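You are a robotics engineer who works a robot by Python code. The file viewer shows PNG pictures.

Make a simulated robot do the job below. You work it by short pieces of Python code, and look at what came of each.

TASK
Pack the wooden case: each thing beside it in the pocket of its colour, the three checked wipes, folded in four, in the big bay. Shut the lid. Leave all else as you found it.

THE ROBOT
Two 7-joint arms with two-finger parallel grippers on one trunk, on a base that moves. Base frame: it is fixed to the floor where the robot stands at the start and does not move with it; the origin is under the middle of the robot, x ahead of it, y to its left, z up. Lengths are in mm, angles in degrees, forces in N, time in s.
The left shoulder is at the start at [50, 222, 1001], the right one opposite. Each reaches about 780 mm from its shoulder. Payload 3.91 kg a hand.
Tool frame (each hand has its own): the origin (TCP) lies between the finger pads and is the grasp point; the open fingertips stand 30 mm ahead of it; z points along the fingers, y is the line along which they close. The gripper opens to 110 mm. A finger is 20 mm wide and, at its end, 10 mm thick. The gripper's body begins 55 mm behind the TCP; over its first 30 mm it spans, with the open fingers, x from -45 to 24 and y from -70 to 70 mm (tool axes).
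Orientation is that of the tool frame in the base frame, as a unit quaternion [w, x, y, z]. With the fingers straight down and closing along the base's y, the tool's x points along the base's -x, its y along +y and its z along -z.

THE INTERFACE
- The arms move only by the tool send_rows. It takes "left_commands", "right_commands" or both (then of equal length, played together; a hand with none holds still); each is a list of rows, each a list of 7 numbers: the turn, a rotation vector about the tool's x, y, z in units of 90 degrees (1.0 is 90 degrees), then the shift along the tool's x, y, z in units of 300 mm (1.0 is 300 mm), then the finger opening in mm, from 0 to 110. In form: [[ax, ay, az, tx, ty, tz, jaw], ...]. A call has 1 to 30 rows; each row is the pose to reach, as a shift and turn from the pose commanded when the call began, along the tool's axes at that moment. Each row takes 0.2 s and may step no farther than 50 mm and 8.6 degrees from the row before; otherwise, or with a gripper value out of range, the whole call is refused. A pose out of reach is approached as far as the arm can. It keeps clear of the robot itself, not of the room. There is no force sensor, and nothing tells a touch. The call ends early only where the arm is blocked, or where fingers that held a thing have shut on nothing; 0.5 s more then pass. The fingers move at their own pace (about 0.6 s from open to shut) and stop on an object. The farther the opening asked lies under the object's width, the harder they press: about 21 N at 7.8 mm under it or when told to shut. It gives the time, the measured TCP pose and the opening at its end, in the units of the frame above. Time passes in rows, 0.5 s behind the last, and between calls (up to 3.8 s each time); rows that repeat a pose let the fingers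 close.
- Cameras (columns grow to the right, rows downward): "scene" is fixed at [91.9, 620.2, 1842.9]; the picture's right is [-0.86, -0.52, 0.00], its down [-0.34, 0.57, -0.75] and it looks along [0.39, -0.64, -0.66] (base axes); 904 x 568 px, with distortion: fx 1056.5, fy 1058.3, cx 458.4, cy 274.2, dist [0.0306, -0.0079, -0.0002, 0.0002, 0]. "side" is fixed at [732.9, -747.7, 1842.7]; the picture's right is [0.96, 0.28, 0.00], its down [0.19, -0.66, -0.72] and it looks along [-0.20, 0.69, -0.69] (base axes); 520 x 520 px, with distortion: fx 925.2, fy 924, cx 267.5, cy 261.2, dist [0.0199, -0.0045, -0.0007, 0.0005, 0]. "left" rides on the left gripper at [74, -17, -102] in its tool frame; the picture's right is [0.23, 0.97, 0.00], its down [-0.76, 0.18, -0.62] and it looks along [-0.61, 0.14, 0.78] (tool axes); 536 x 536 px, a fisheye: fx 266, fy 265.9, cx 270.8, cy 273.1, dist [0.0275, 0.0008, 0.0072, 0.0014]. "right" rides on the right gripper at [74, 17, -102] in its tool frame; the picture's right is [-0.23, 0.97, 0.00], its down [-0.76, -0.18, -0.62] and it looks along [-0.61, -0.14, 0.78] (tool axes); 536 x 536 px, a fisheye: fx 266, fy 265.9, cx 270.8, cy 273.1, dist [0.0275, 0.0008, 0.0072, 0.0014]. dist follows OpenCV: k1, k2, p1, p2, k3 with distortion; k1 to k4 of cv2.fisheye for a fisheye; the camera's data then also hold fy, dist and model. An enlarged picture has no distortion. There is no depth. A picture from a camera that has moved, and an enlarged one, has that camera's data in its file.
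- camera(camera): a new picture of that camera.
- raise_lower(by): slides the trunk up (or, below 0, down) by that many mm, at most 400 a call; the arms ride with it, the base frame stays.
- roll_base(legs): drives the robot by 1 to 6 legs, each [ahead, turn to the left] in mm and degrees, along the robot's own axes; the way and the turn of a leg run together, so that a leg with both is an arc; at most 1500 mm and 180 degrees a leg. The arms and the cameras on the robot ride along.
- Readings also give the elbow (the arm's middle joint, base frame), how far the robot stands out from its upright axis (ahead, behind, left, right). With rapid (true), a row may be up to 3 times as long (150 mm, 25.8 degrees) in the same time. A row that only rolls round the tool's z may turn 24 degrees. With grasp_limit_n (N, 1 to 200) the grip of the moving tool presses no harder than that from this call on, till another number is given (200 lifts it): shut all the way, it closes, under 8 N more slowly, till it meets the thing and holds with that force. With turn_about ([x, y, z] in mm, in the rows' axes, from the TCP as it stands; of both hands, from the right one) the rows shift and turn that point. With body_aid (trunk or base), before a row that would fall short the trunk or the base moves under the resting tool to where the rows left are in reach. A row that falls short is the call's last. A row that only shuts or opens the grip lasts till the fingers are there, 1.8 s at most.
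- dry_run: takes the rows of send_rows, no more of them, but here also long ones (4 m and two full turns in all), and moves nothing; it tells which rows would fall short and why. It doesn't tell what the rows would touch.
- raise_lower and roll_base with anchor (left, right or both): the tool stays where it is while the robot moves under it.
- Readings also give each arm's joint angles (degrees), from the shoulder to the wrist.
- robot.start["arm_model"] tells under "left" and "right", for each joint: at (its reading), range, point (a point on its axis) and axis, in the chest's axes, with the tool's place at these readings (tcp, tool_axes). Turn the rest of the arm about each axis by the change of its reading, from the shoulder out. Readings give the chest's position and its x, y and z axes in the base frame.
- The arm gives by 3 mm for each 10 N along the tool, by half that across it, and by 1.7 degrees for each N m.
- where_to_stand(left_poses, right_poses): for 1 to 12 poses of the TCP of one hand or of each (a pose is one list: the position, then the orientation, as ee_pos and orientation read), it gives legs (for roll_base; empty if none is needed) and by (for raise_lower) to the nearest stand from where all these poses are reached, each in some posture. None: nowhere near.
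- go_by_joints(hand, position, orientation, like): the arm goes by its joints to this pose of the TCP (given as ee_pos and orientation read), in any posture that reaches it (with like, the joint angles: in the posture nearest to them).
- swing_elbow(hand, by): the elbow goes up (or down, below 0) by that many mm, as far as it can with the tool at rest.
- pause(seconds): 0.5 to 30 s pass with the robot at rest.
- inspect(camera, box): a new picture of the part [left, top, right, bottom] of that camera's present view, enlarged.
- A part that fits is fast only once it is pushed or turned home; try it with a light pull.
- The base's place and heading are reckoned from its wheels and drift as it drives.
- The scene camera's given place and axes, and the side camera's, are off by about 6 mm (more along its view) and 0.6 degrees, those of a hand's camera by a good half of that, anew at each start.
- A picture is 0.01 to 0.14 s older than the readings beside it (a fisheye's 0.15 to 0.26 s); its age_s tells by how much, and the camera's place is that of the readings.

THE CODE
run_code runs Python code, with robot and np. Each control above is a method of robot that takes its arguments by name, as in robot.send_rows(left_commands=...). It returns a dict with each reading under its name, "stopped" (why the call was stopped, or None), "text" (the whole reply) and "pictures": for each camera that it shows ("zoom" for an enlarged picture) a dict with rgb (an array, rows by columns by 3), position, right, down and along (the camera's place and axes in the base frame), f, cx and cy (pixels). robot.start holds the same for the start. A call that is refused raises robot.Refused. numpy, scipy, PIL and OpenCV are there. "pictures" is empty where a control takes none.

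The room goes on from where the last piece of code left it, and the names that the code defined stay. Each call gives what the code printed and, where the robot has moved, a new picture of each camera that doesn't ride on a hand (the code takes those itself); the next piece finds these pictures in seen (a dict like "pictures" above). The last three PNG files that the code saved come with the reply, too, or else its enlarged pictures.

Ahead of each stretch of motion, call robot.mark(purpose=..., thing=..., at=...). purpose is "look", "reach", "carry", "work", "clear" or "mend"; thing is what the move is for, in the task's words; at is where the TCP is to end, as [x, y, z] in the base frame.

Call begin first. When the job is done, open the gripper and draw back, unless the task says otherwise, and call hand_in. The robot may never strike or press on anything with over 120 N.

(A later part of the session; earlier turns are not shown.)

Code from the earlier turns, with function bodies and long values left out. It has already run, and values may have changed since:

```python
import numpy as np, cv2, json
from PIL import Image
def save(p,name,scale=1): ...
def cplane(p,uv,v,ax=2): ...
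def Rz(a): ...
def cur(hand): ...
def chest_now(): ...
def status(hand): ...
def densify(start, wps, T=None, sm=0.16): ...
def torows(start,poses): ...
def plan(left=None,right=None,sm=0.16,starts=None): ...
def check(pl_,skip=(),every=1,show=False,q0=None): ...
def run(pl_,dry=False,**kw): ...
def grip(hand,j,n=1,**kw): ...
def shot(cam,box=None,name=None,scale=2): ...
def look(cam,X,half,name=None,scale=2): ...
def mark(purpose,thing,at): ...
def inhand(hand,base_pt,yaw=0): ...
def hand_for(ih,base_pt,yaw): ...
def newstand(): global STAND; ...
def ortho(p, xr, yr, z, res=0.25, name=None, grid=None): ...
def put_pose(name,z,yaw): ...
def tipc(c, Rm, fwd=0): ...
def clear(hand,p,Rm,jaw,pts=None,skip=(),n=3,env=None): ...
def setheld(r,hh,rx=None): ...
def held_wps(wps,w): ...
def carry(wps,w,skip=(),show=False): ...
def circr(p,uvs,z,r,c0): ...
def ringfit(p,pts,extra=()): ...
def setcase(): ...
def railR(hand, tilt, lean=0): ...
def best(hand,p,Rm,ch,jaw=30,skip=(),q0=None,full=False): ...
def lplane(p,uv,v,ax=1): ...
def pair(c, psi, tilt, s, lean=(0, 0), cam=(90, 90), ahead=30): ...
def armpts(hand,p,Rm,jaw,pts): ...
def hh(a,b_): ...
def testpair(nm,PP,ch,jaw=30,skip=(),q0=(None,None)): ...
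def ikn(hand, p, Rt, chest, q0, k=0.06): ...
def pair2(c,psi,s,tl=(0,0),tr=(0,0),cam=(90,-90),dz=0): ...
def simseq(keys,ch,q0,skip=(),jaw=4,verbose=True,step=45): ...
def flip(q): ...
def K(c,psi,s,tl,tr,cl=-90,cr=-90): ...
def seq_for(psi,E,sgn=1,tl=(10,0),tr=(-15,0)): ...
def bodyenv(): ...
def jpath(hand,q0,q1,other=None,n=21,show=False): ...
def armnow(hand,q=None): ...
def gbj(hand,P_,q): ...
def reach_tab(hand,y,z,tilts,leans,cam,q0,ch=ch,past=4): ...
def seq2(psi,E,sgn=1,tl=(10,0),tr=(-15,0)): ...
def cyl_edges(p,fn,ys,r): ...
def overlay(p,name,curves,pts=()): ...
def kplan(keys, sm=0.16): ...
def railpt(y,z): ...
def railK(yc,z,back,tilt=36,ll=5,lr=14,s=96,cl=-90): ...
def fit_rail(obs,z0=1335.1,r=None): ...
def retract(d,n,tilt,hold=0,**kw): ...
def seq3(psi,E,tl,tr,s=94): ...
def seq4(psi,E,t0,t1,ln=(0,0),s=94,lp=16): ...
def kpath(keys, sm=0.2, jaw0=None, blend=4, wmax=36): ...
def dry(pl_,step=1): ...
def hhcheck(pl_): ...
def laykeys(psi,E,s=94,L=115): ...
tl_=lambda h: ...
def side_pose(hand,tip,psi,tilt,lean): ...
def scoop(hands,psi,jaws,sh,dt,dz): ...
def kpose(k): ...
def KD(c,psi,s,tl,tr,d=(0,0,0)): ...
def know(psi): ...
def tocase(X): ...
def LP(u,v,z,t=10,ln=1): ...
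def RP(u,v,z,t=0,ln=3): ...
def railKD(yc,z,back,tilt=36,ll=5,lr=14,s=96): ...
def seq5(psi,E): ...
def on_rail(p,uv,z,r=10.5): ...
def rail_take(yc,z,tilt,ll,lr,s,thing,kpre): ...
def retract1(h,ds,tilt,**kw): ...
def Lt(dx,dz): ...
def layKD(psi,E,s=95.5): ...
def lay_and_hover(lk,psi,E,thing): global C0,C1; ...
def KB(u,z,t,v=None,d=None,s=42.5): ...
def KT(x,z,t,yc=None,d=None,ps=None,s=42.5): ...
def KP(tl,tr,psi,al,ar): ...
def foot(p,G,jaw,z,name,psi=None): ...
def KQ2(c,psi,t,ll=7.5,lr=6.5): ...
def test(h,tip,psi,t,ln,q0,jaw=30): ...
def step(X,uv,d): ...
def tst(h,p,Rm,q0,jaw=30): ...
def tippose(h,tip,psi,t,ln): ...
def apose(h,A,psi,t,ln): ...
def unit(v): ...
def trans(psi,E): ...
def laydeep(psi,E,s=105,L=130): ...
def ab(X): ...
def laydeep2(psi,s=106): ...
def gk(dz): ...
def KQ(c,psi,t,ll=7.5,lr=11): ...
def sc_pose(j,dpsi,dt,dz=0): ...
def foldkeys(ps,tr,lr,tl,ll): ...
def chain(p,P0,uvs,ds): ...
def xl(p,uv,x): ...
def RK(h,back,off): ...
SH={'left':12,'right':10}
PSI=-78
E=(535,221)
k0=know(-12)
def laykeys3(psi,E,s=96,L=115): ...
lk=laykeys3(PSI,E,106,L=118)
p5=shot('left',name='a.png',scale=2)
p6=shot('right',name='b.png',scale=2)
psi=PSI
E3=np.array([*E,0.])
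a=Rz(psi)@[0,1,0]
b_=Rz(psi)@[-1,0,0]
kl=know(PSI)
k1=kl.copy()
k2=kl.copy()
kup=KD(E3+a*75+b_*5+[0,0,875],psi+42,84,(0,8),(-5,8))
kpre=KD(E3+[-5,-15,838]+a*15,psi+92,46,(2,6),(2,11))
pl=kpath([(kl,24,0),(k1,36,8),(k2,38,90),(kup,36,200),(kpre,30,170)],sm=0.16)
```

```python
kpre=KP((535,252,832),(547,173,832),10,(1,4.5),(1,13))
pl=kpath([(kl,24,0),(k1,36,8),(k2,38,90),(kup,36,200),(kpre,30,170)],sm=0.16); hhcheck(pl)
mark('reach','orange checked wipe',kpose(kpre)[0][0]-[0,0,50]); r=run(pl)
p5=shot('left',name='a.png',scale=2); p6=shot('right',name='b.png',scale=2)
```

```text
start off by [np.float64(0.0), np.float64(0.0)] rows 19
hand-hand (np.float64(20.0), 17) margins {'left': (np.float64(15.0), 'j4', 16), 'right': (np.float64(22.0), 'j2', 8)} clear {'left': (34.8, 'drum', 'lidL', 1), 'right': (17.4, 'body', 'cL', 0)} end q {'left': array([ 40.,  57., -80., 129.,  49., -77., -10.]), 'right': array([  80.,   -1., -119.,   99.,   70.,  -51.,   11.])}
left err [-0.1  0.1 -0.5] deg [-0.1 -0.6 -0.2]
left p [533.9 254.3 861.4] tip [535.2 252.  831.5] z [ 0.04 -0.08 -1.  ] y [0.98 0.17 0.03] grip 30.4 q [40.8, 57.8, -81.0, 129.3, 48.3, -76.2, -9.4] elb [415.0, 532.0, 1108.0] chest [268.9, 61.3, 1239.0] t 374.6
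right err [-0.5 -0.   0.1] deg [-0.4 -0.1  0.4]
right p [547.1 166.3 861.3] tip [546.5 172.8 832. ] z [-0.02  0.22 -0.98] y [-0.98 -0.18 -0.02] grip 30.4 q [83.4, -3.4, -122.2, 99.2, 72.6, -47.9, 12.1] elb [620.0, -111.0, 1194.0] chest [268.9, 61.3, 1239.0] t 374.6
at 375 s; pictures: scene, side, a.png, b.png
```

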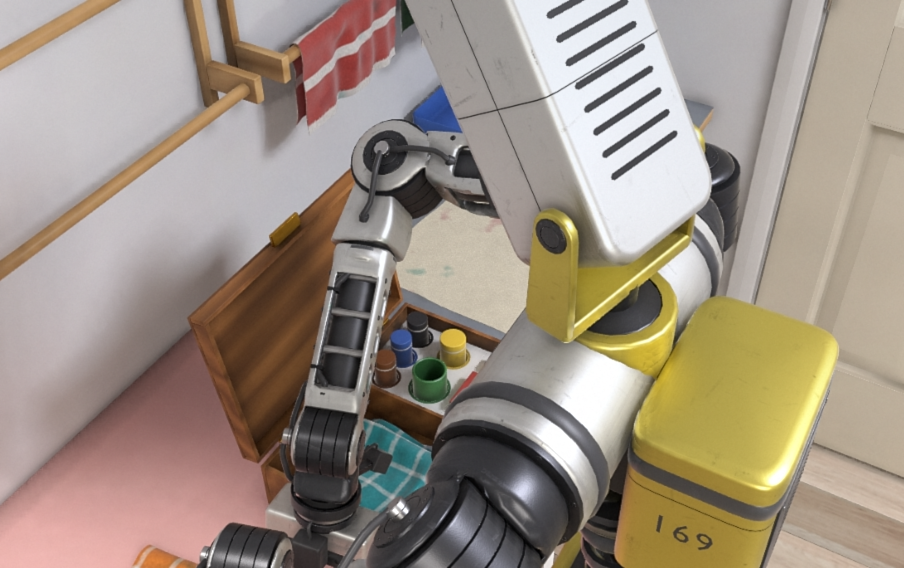

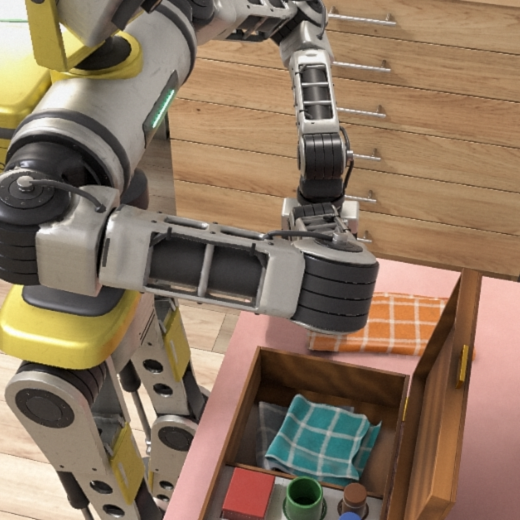

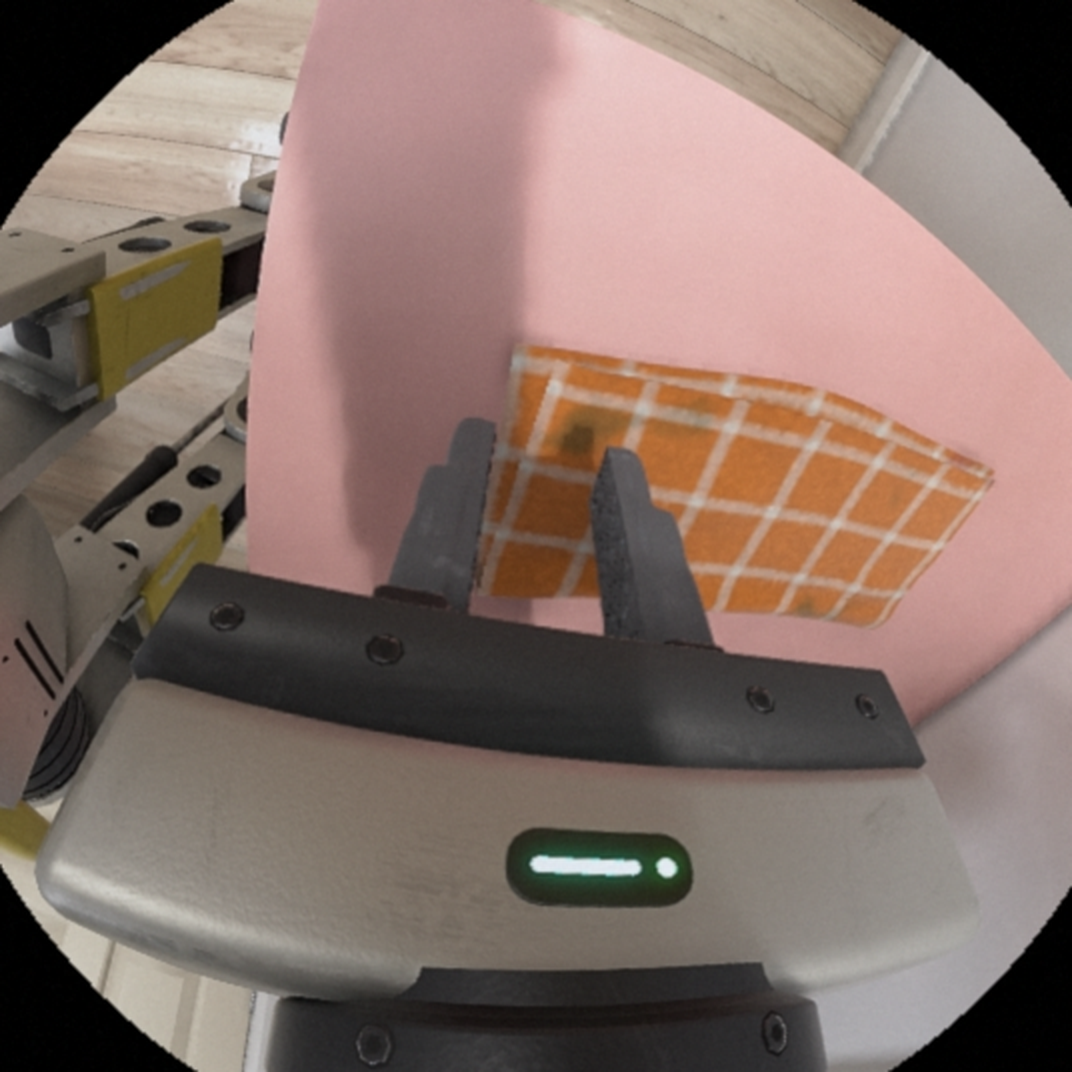

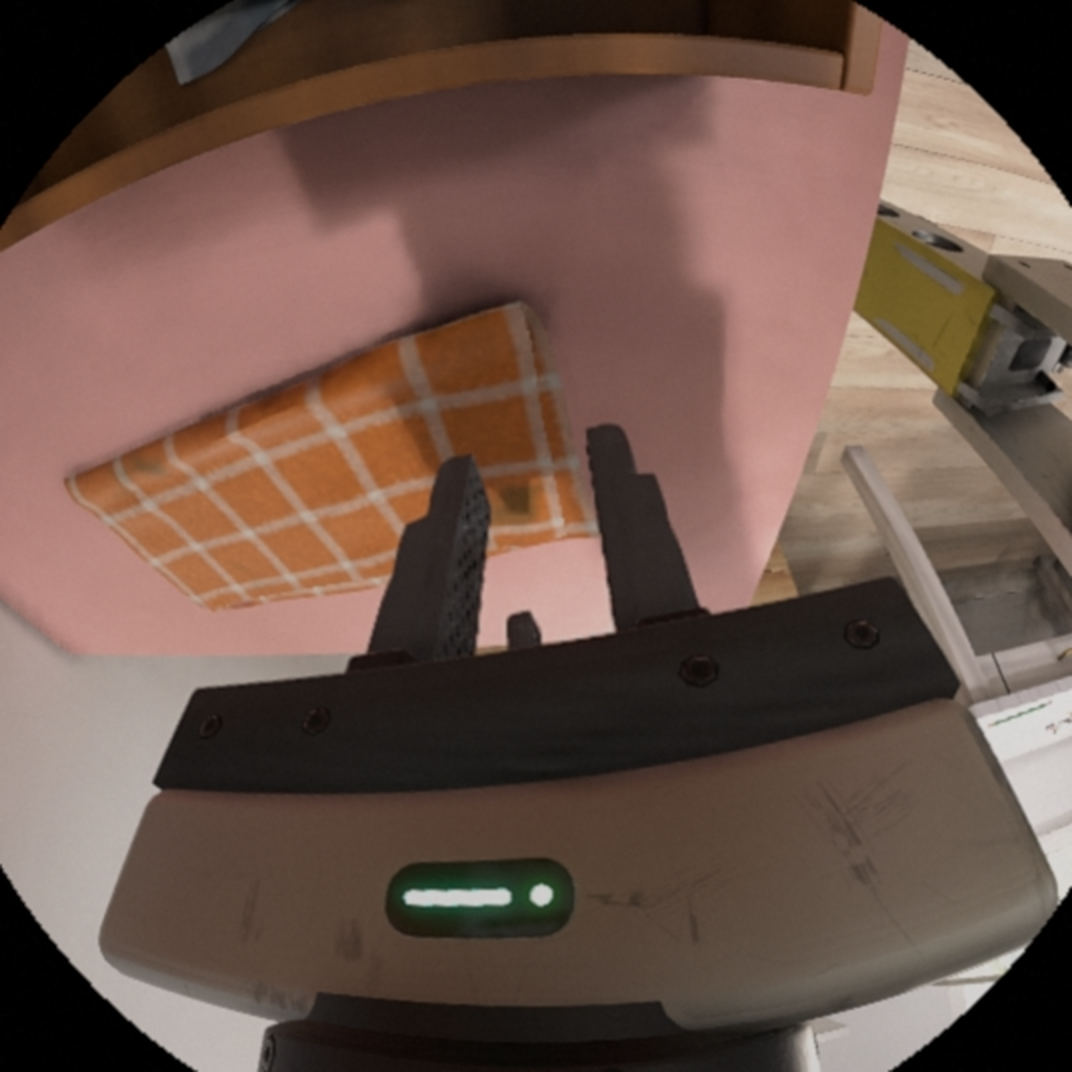

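```python
p7=shot('left',[225,160,365,300],scale=2); p8=shot('right',[185,140,325,280],scale=2)
A=ortho(p7,(505,600),(135,285),779,0.18,grid=10); B=ortho(p8,(505,600),(135,285),779,0.18,grid=10)
Image.fromarray(np.vstack([A,B])).save('a.png')
ortho(p5,(500,810),(120,340),779,0.3,'b.png',grid=20); save(p8,'c.png',2)
```

```text
at 375 s; pictures: a.png, b.png, c.png
```

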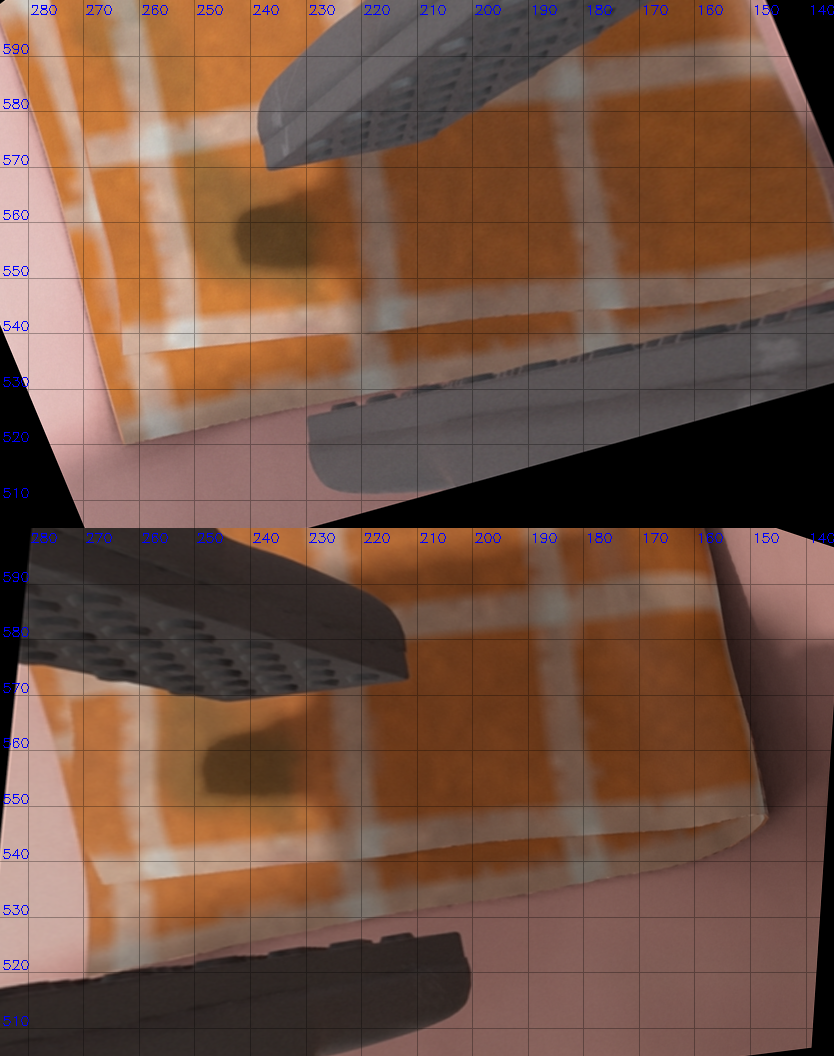

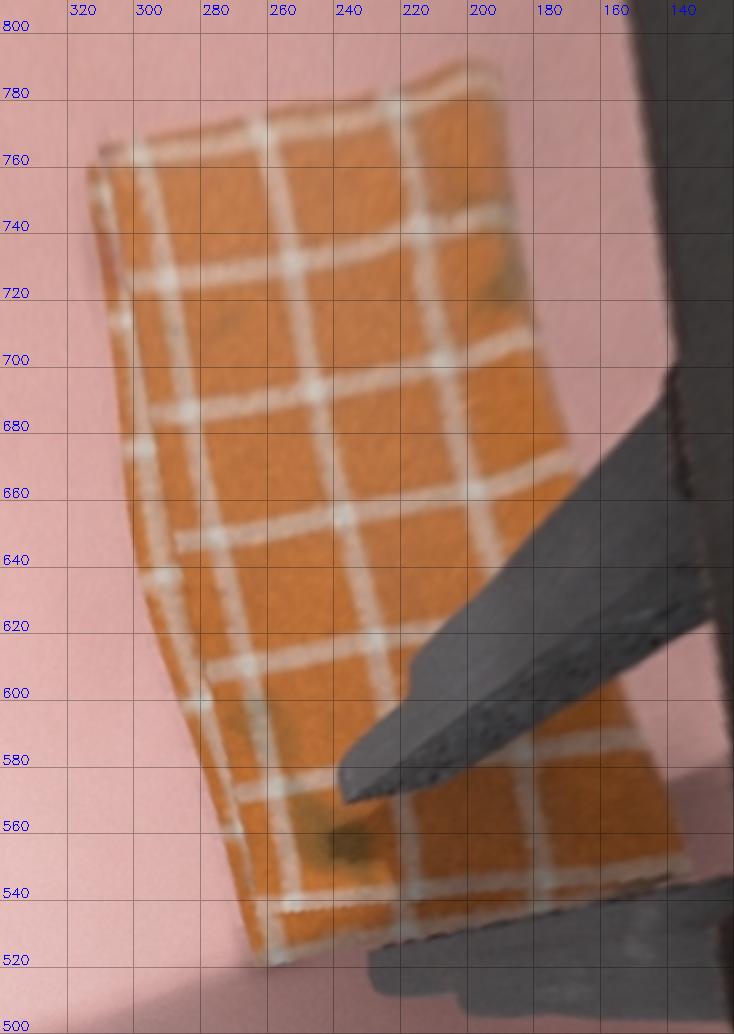

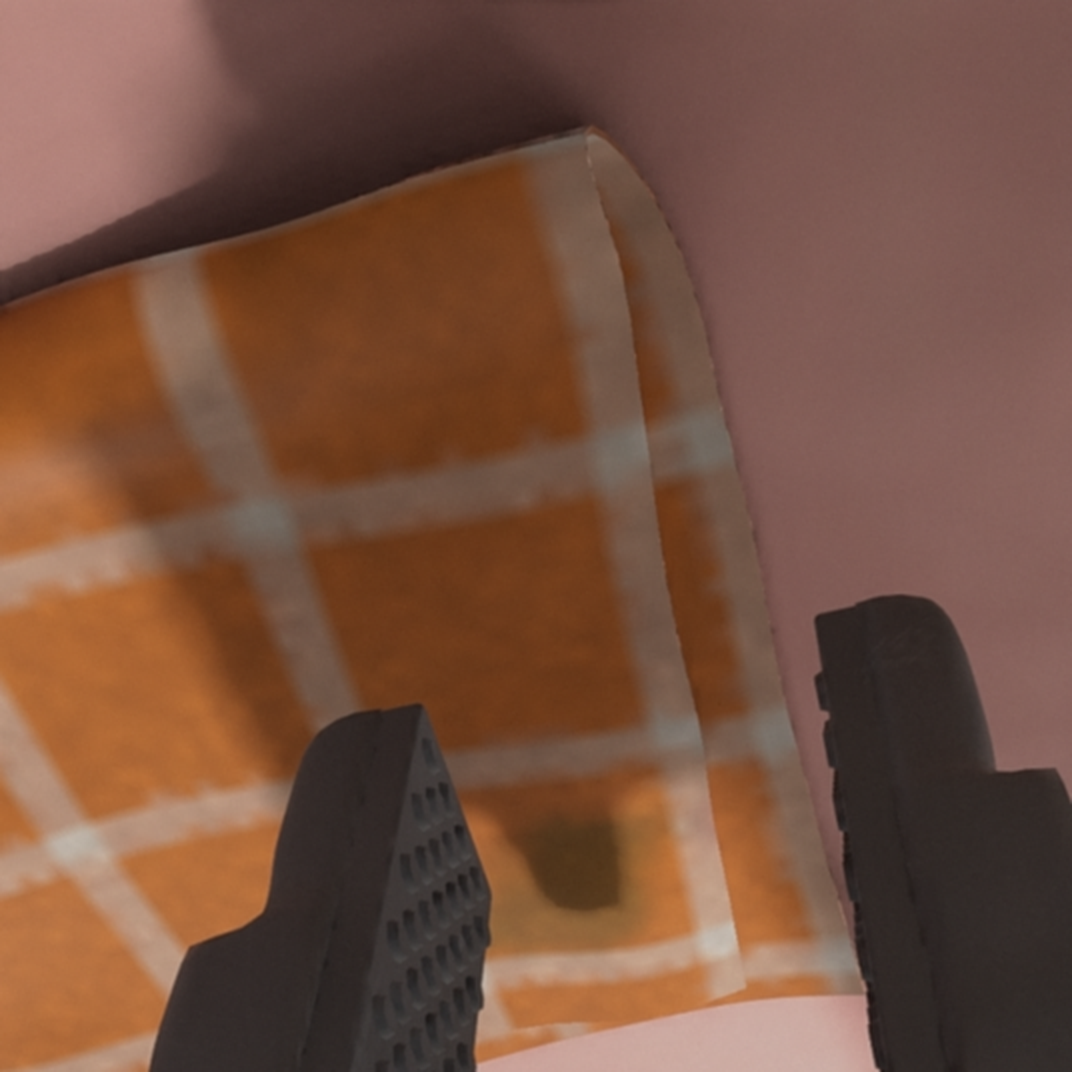

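```python
PSI=11
GL=np.array([537.0,249.5]); GR=np.array([548.8,175.8])
kg=lambda zl,zr:KP((*GL,zl),(*GR,zr),PSI,(3.2,4.5),(3.2,13))
pl=kpath([(know(10),30,0),(kg(795,795.4),32.5,90),(kg(783,783.4),33,40),(kg(779.2,779.7),33,14)],sm=0.12,blend=2); hhcheck(pl)
for h in SH: pl[1][h]=[(p,Rm,33.5) for p,Rm,j in pl[1][h]]
r=run(pl)
p7=shot('left',[205,165,345,305],'a.png',scale=2); p8=shot('right',[190,165,330,305],'b.png',scale=2)
```

```text
start off by [np.float64(0.0), np.float64(0.0)] rows 7
hand-hand (np.float64(15.0), 2) margins {'left': (np.float64(16.0), 'j4', 0), 'right': (np.float64(19.0), 'j2', 1)} clear {'left': (135.5, 'body', 'cL', 6), 'right': (22.1, 'cam', 'cL', 6)} end q {'left': array([ 36.,  54., -84., 122.,  40., -70.,  -8.]), 'right': array([  72.,   -3., -122.,   92.,   62.,  -49.,   10.])}
left err [-0.1  0.2  2.5] deg [-0.1  0.6  0.3]
left p [534.8 251.7 811.6] tip [536.6 249.6 781.7] z [ 0.06 -0.07 -1.  ] y [0.98 0.2  0.05] grip 33.1 q [35.9, 54.1, -83.5, 121.6, 40.7, -70.6, -8.3] elb [412.0, 520.0, 1087.0] chest [268.4, 61.0, 1239.8] t 376.0
right err [-0.3  0.1  3.8] deg [ 0.1  0.3 -0.3]
right p [548.2 168.9 812.7] tip [548.4 175.9 783.5] z [ 0.01  0.23 -0.97] y [-0.98 -0.18 -0.05] grip 33.1 q [77.1, -5.8, -126.8, 92.4, 66.0, -44.0, 13.1] elb [611.0, -100.0, 1162.0] chest [268.4, 61.0, 1239.8] t 376.0
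at 376 s; pictures: scene, side, a.png, b.png
```

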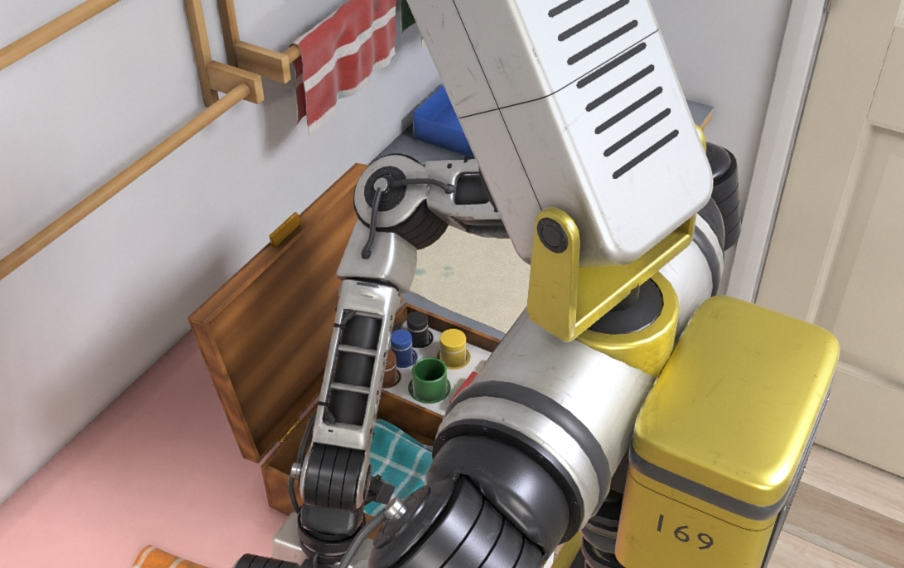

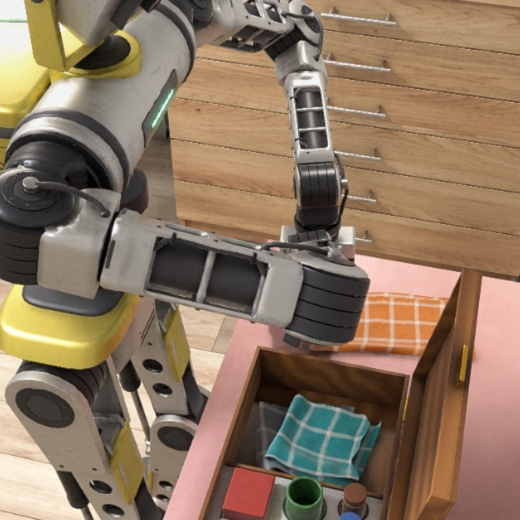

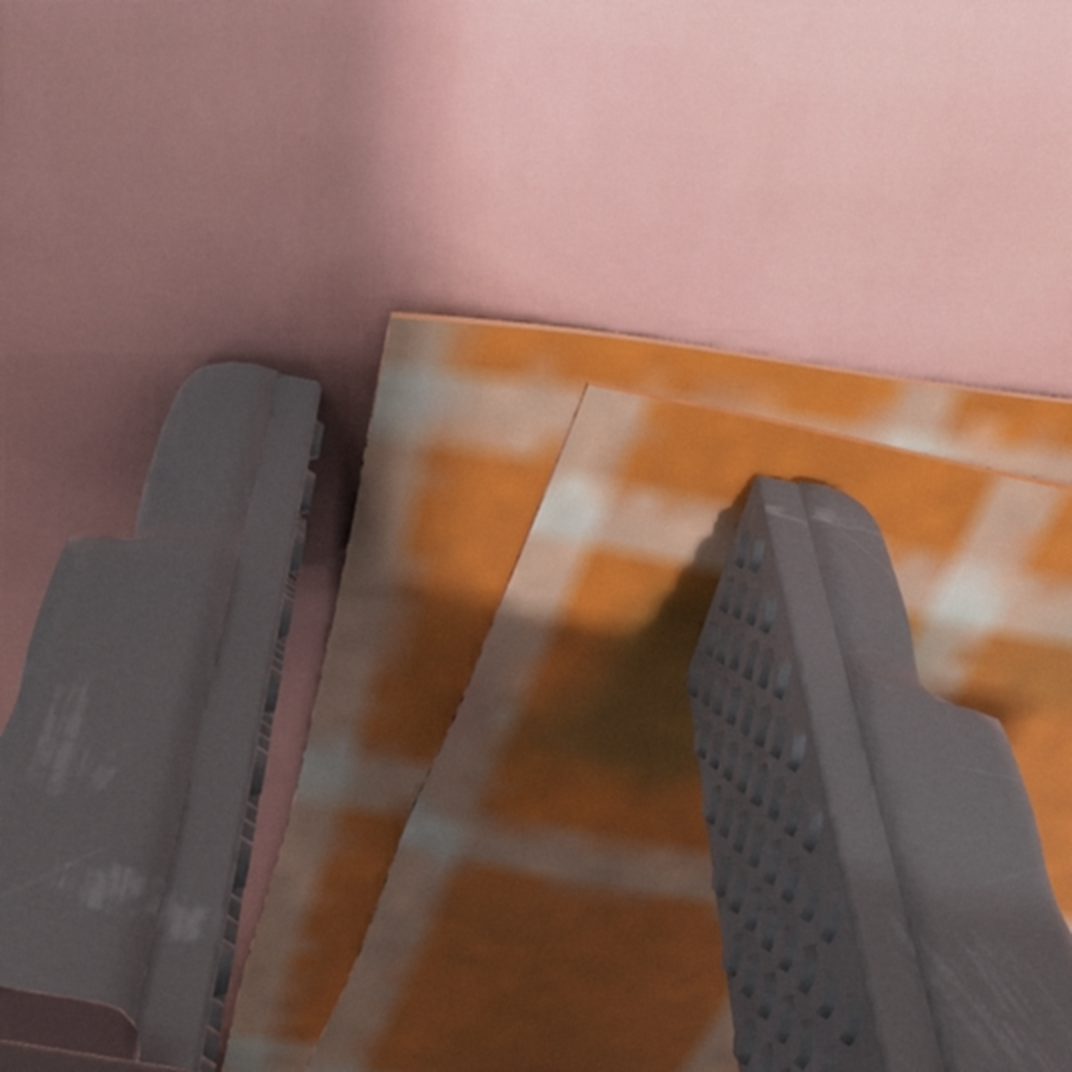

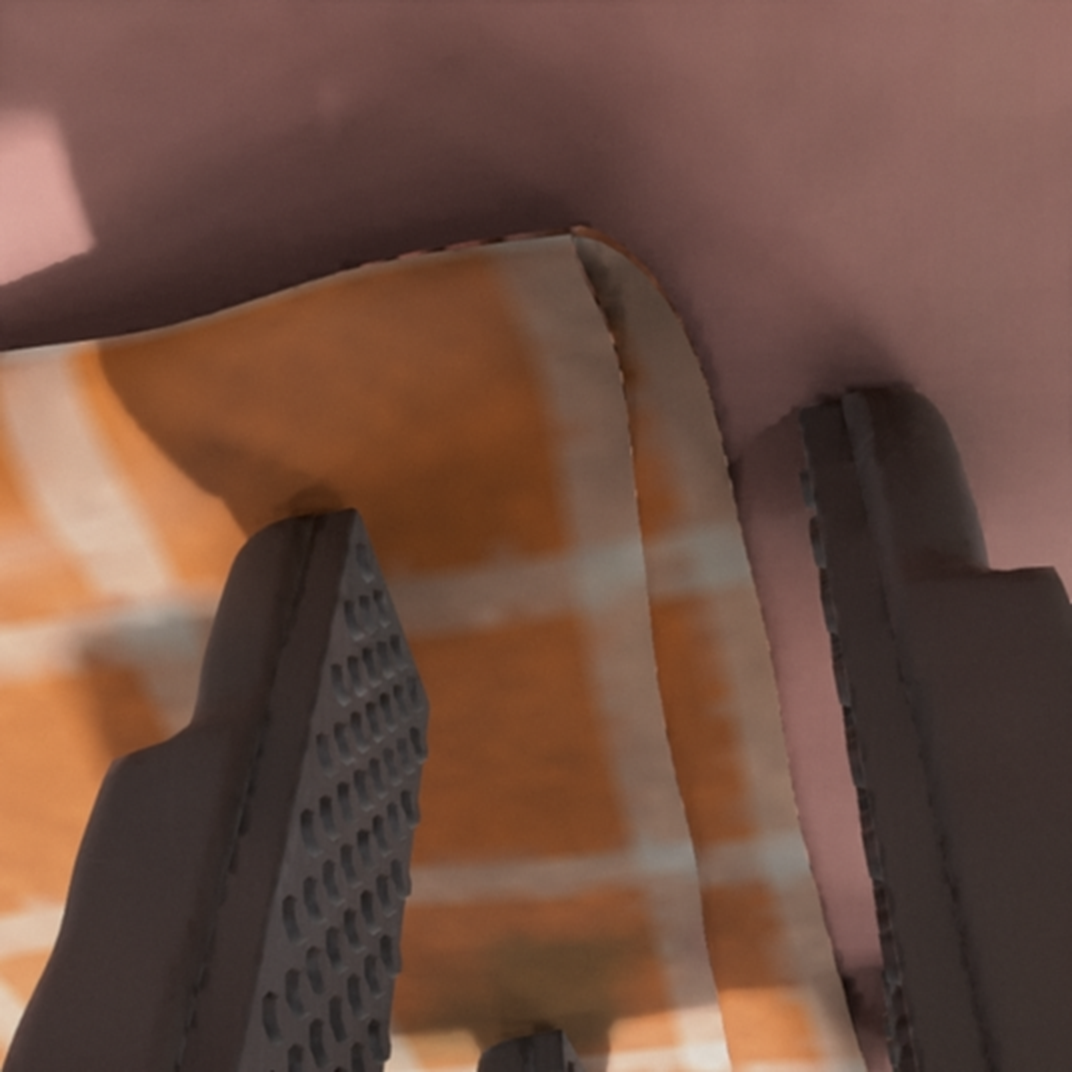

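```python
J=(28,23,18,13,0,0); SHF=(2.7,5.3,7.9,10.4,14.5,14.5); DT=(0.6,1.3,2.0,2.7,2.7,2.7)
sl=scoop(['left'],PSI,J,SHF,DT,(0.4,0.5,0.5,0.5,0.5,0.5)); sr=scoop(['right'],PSI,J,SHF,DT,(1.3,1.6,1.6,1.6,1.6,1.6))
pl=({**sl[0],**sr[0]},{**sl[1],**sr[1]})
mark('work','orange checked wipe',cur('left')[0]+[14,3,0]); r=run(pl)
p7=shot('left',[205,165,345,305],'a.png',scale=2); p8=shot('right',[190,165,330,305],'b.png',scale=2)
```

```text
left err [-0.  -0.3 -0.5] deg [ 0.1 -0.2 -0.2]
left p [547.6 253.9 811.5] tip [550.9 252.1 781.7] z [ 0.11 -0.06 -0.99] y [0.98 0.19 0.1 ] grip 4.1 q [36.2, 53.8, -83.3, 120.9, 38.2, -70.2, -8.2] elb [414.0, 519.0, 1086.0] chest [268.3, 61.1, 1239.7] t 377.6
right err [-0.3  0.8 -1.3] deg [ 0.1 -0.4 -0. ]
right p [560.8 172.2 812.9] tip [562.5 179.5 783.8] z [ 0.06  0.24 -0.97] y [-0.98 -0.18 -0.1 ] grip 5.9 q [76.5, -5.4, -126.1, 91.7, 61.9, -45.0, 14.1] elb [610.0, -102.0, 1159.0] chest [268.3, 61.1, 1239.7] t 377.6
at 378 s; pictures: scene, side, a.png, b.png
```

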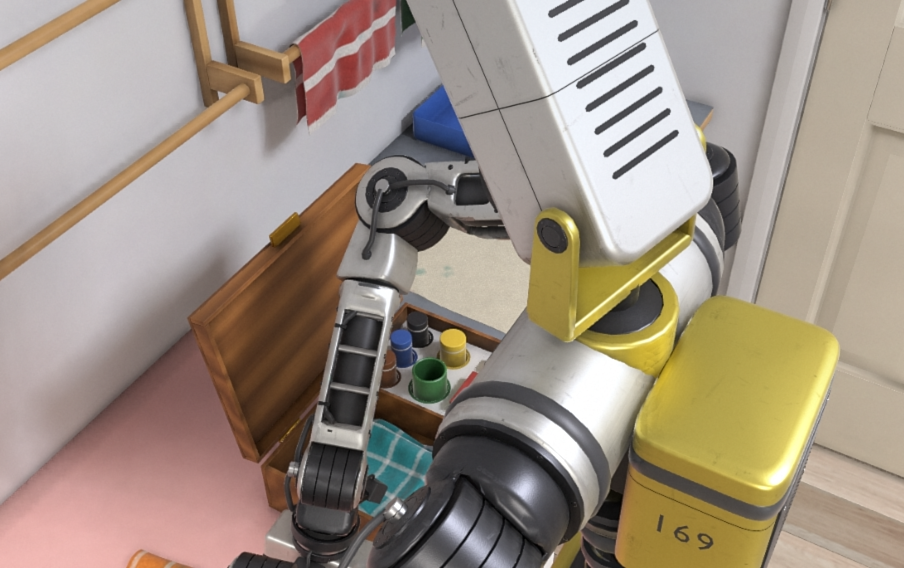

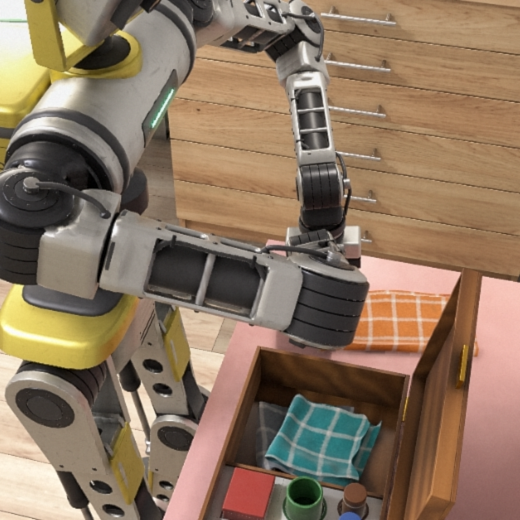

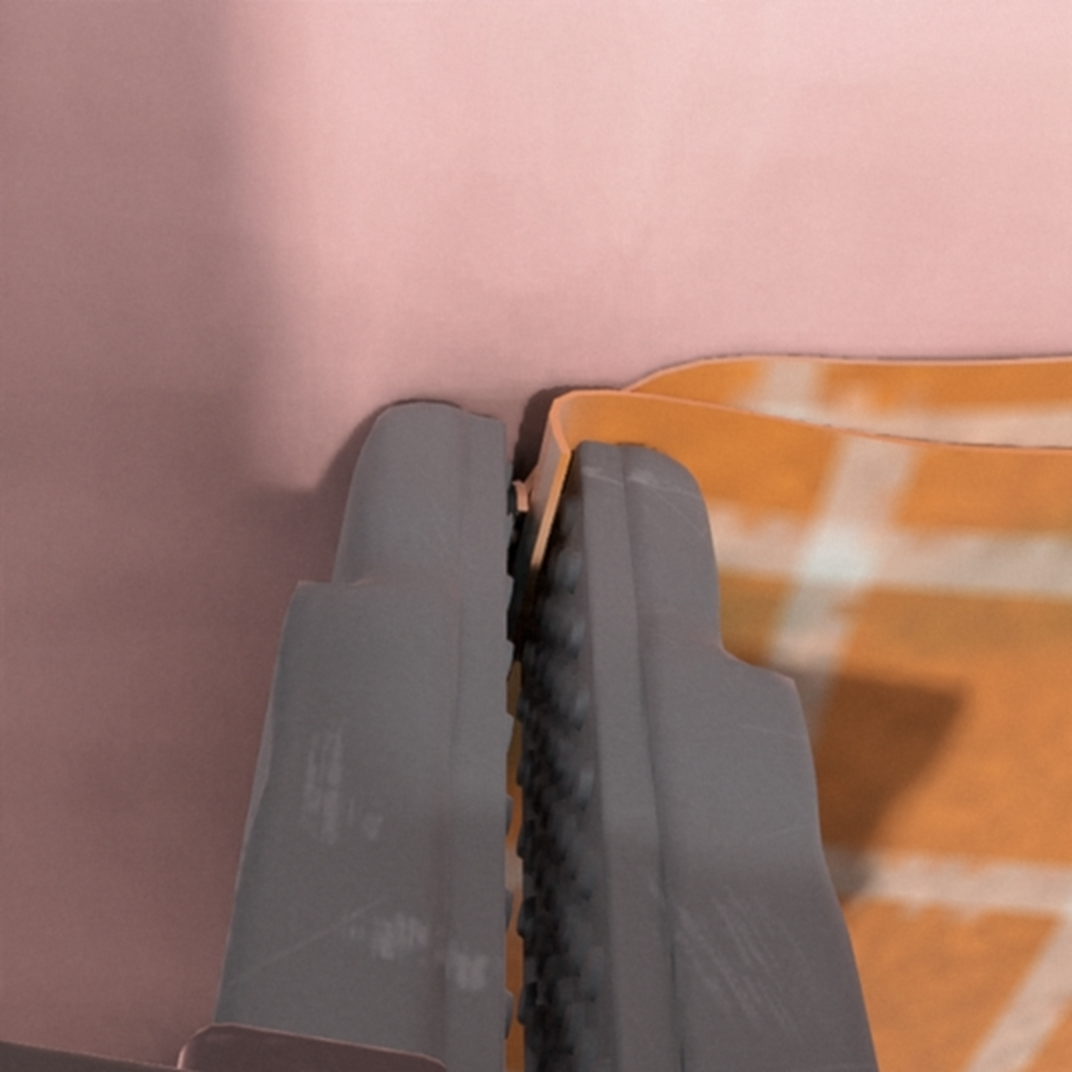

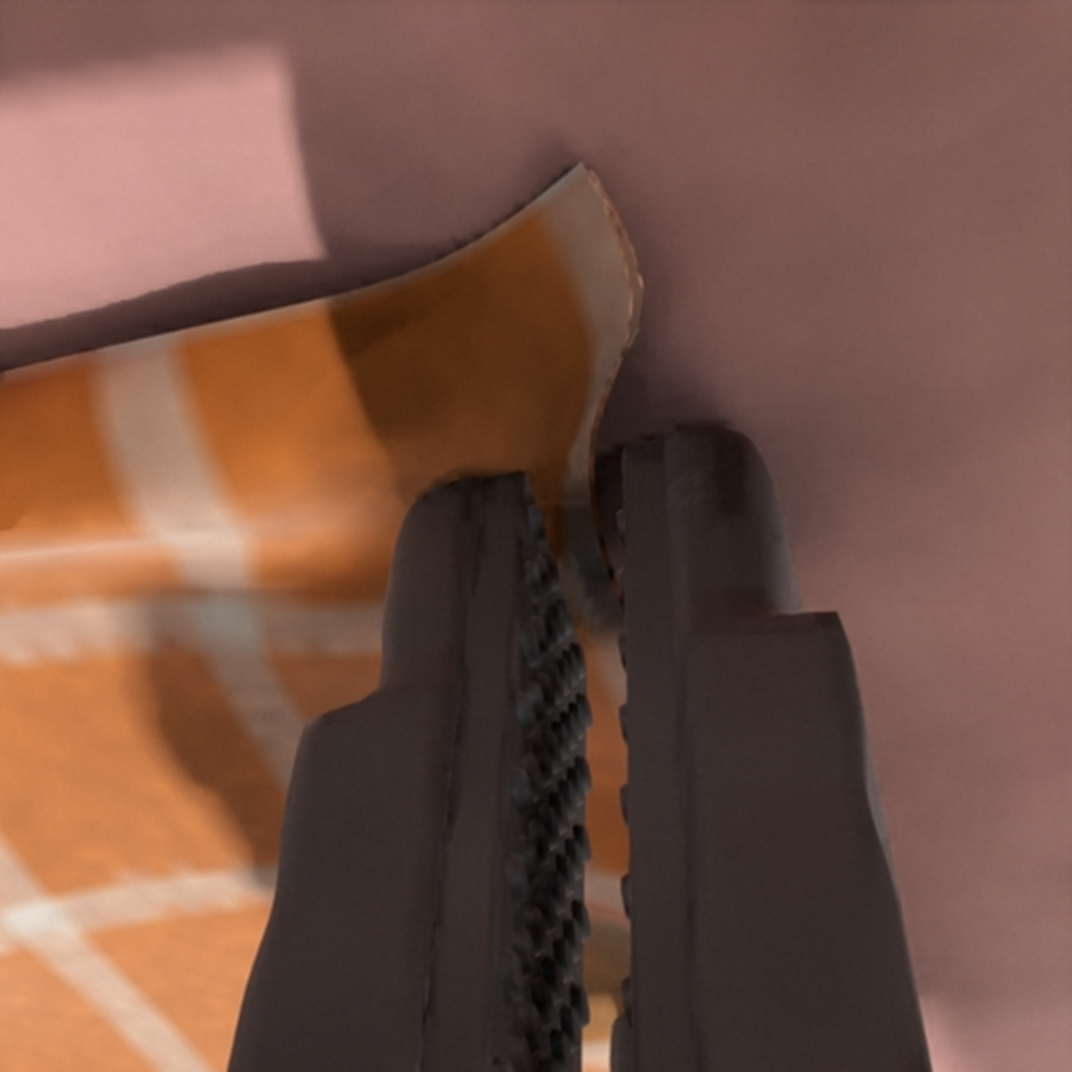

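```python
p7=shot('left',[245,200,305,260],'a.png',scale=2); p8=shot('right',[230,195,300,265],'b.png',scale=2); p9=shot('left',name='c.png',scale=2)
```

```text
at 378 s; pictures: a.png, b.png, c.png
```

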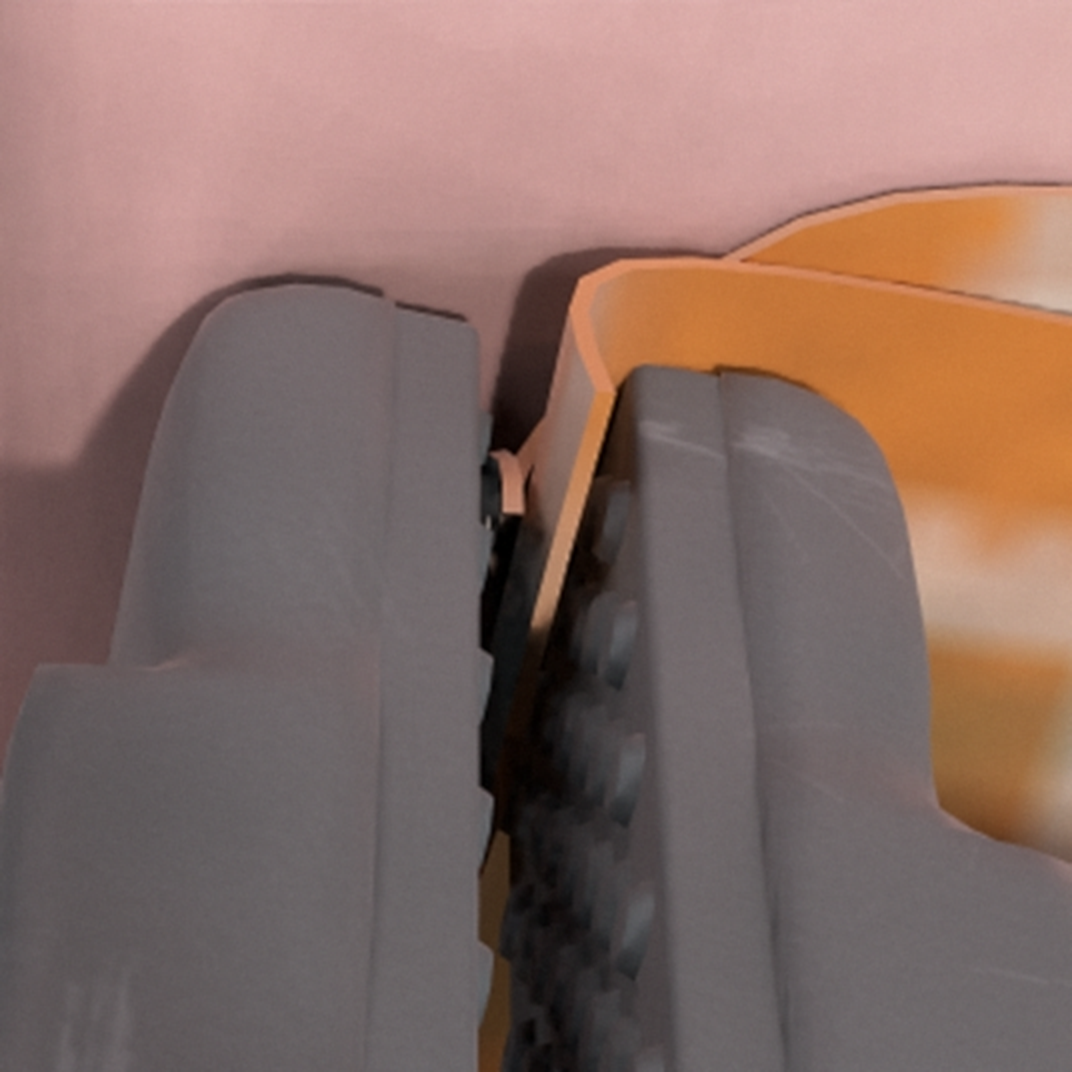

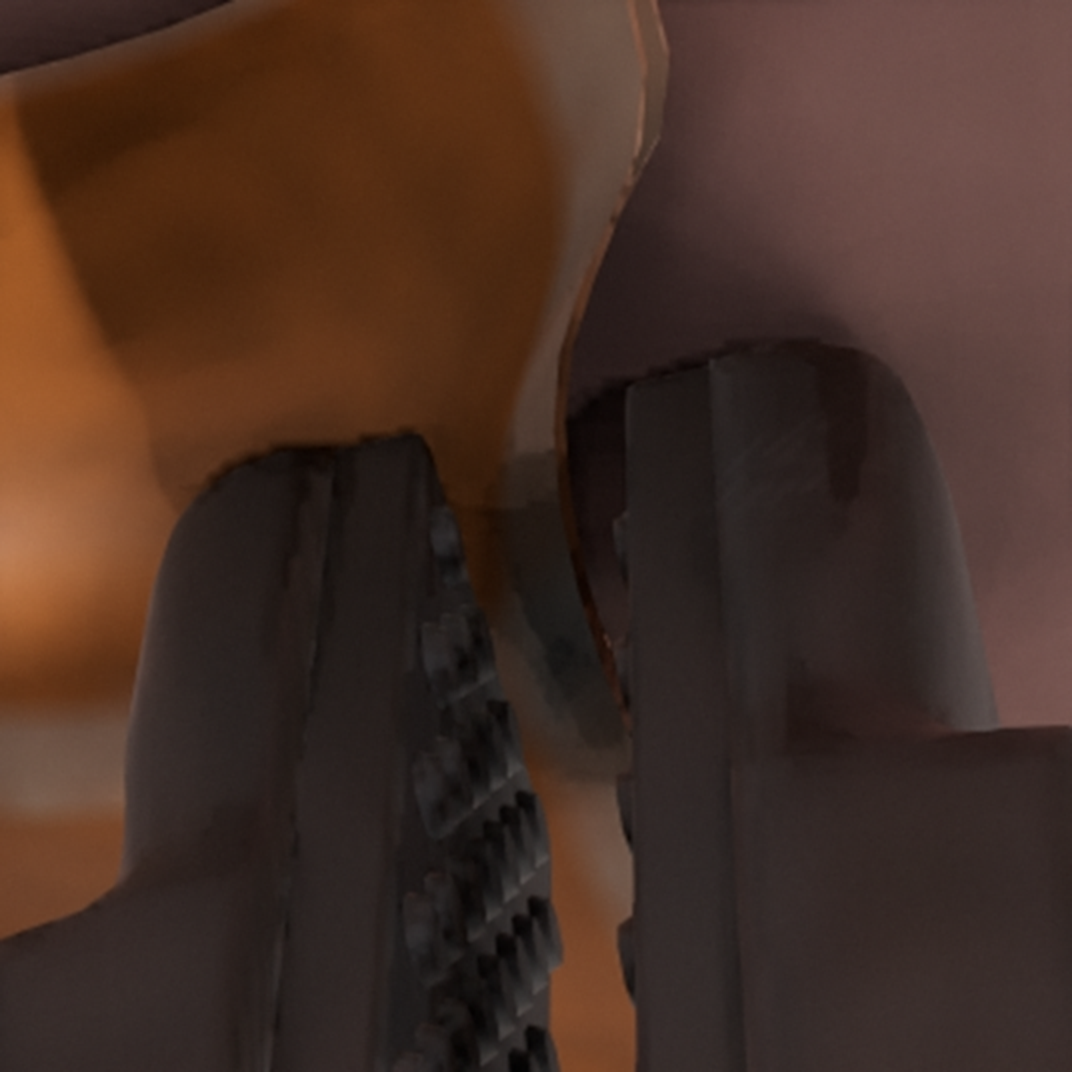

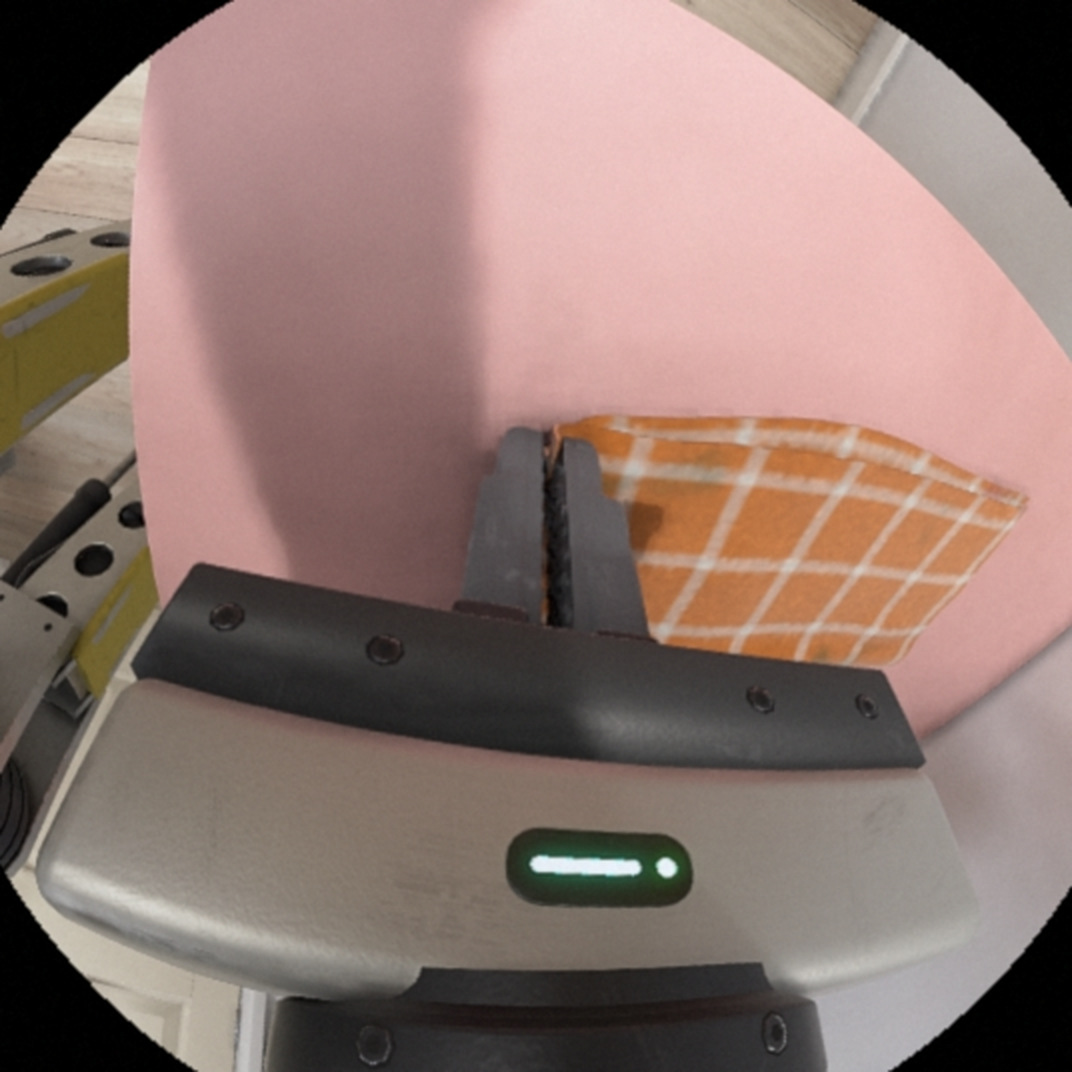

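```python
k0=know(PSI); k1=k0.copy(); k1[:3]+=np.r_[Rz(PSI)[:2,0]*4,27]
pl=kpath([(k0,0,0),(k1,0,60)],sm=0.12,blend=2); r=run(pl)
p7=shot('left',[205,150,355,300],'a.png',scale=2); p8=shot('right',[180,150,330,300],'b.png',scale=2); p9=look('side',(600,200,780),60,'c.png')
```

```text
start off by [np.float64(0.0), np.float64(0.0)] rows 5
left err [ 0.1  0.5 -2.6] deg [-0.   0.   0.1]
left p [551.7 255.1 835.9] tip [555.  253.4 806.1] z [ 0.11 -0.06 -0.99] y [0.98 0.19 0.1 ] grip 2.2 q [38.2, 55.3, -81.7, 124.4, 41.1, -73.3, -8.3] elb [416.0, 524.0, 1096.0] chest [268.9, 61.4, 1239.7] t 378.7
right err [ 0.1 -0.6 -2. ] deg [-0.   0.2  0.1]
right p [564.8 172.4 837.9] tip [566.4 179.7 808.8] z [ 0.06  0.24 -0.97] y [-0.98 -0.19 -0.1 ] grip 1.8 q [79.8, -4.2, -123.9, 95.0, 64.7, -46.8, 12.9] elb [616.0, -107.0, 1176.0] chest [268.9, 61.4, 1239.7] t 378.7
at 379 s; pictures: scene, side, a.png, b.png, c.png
```

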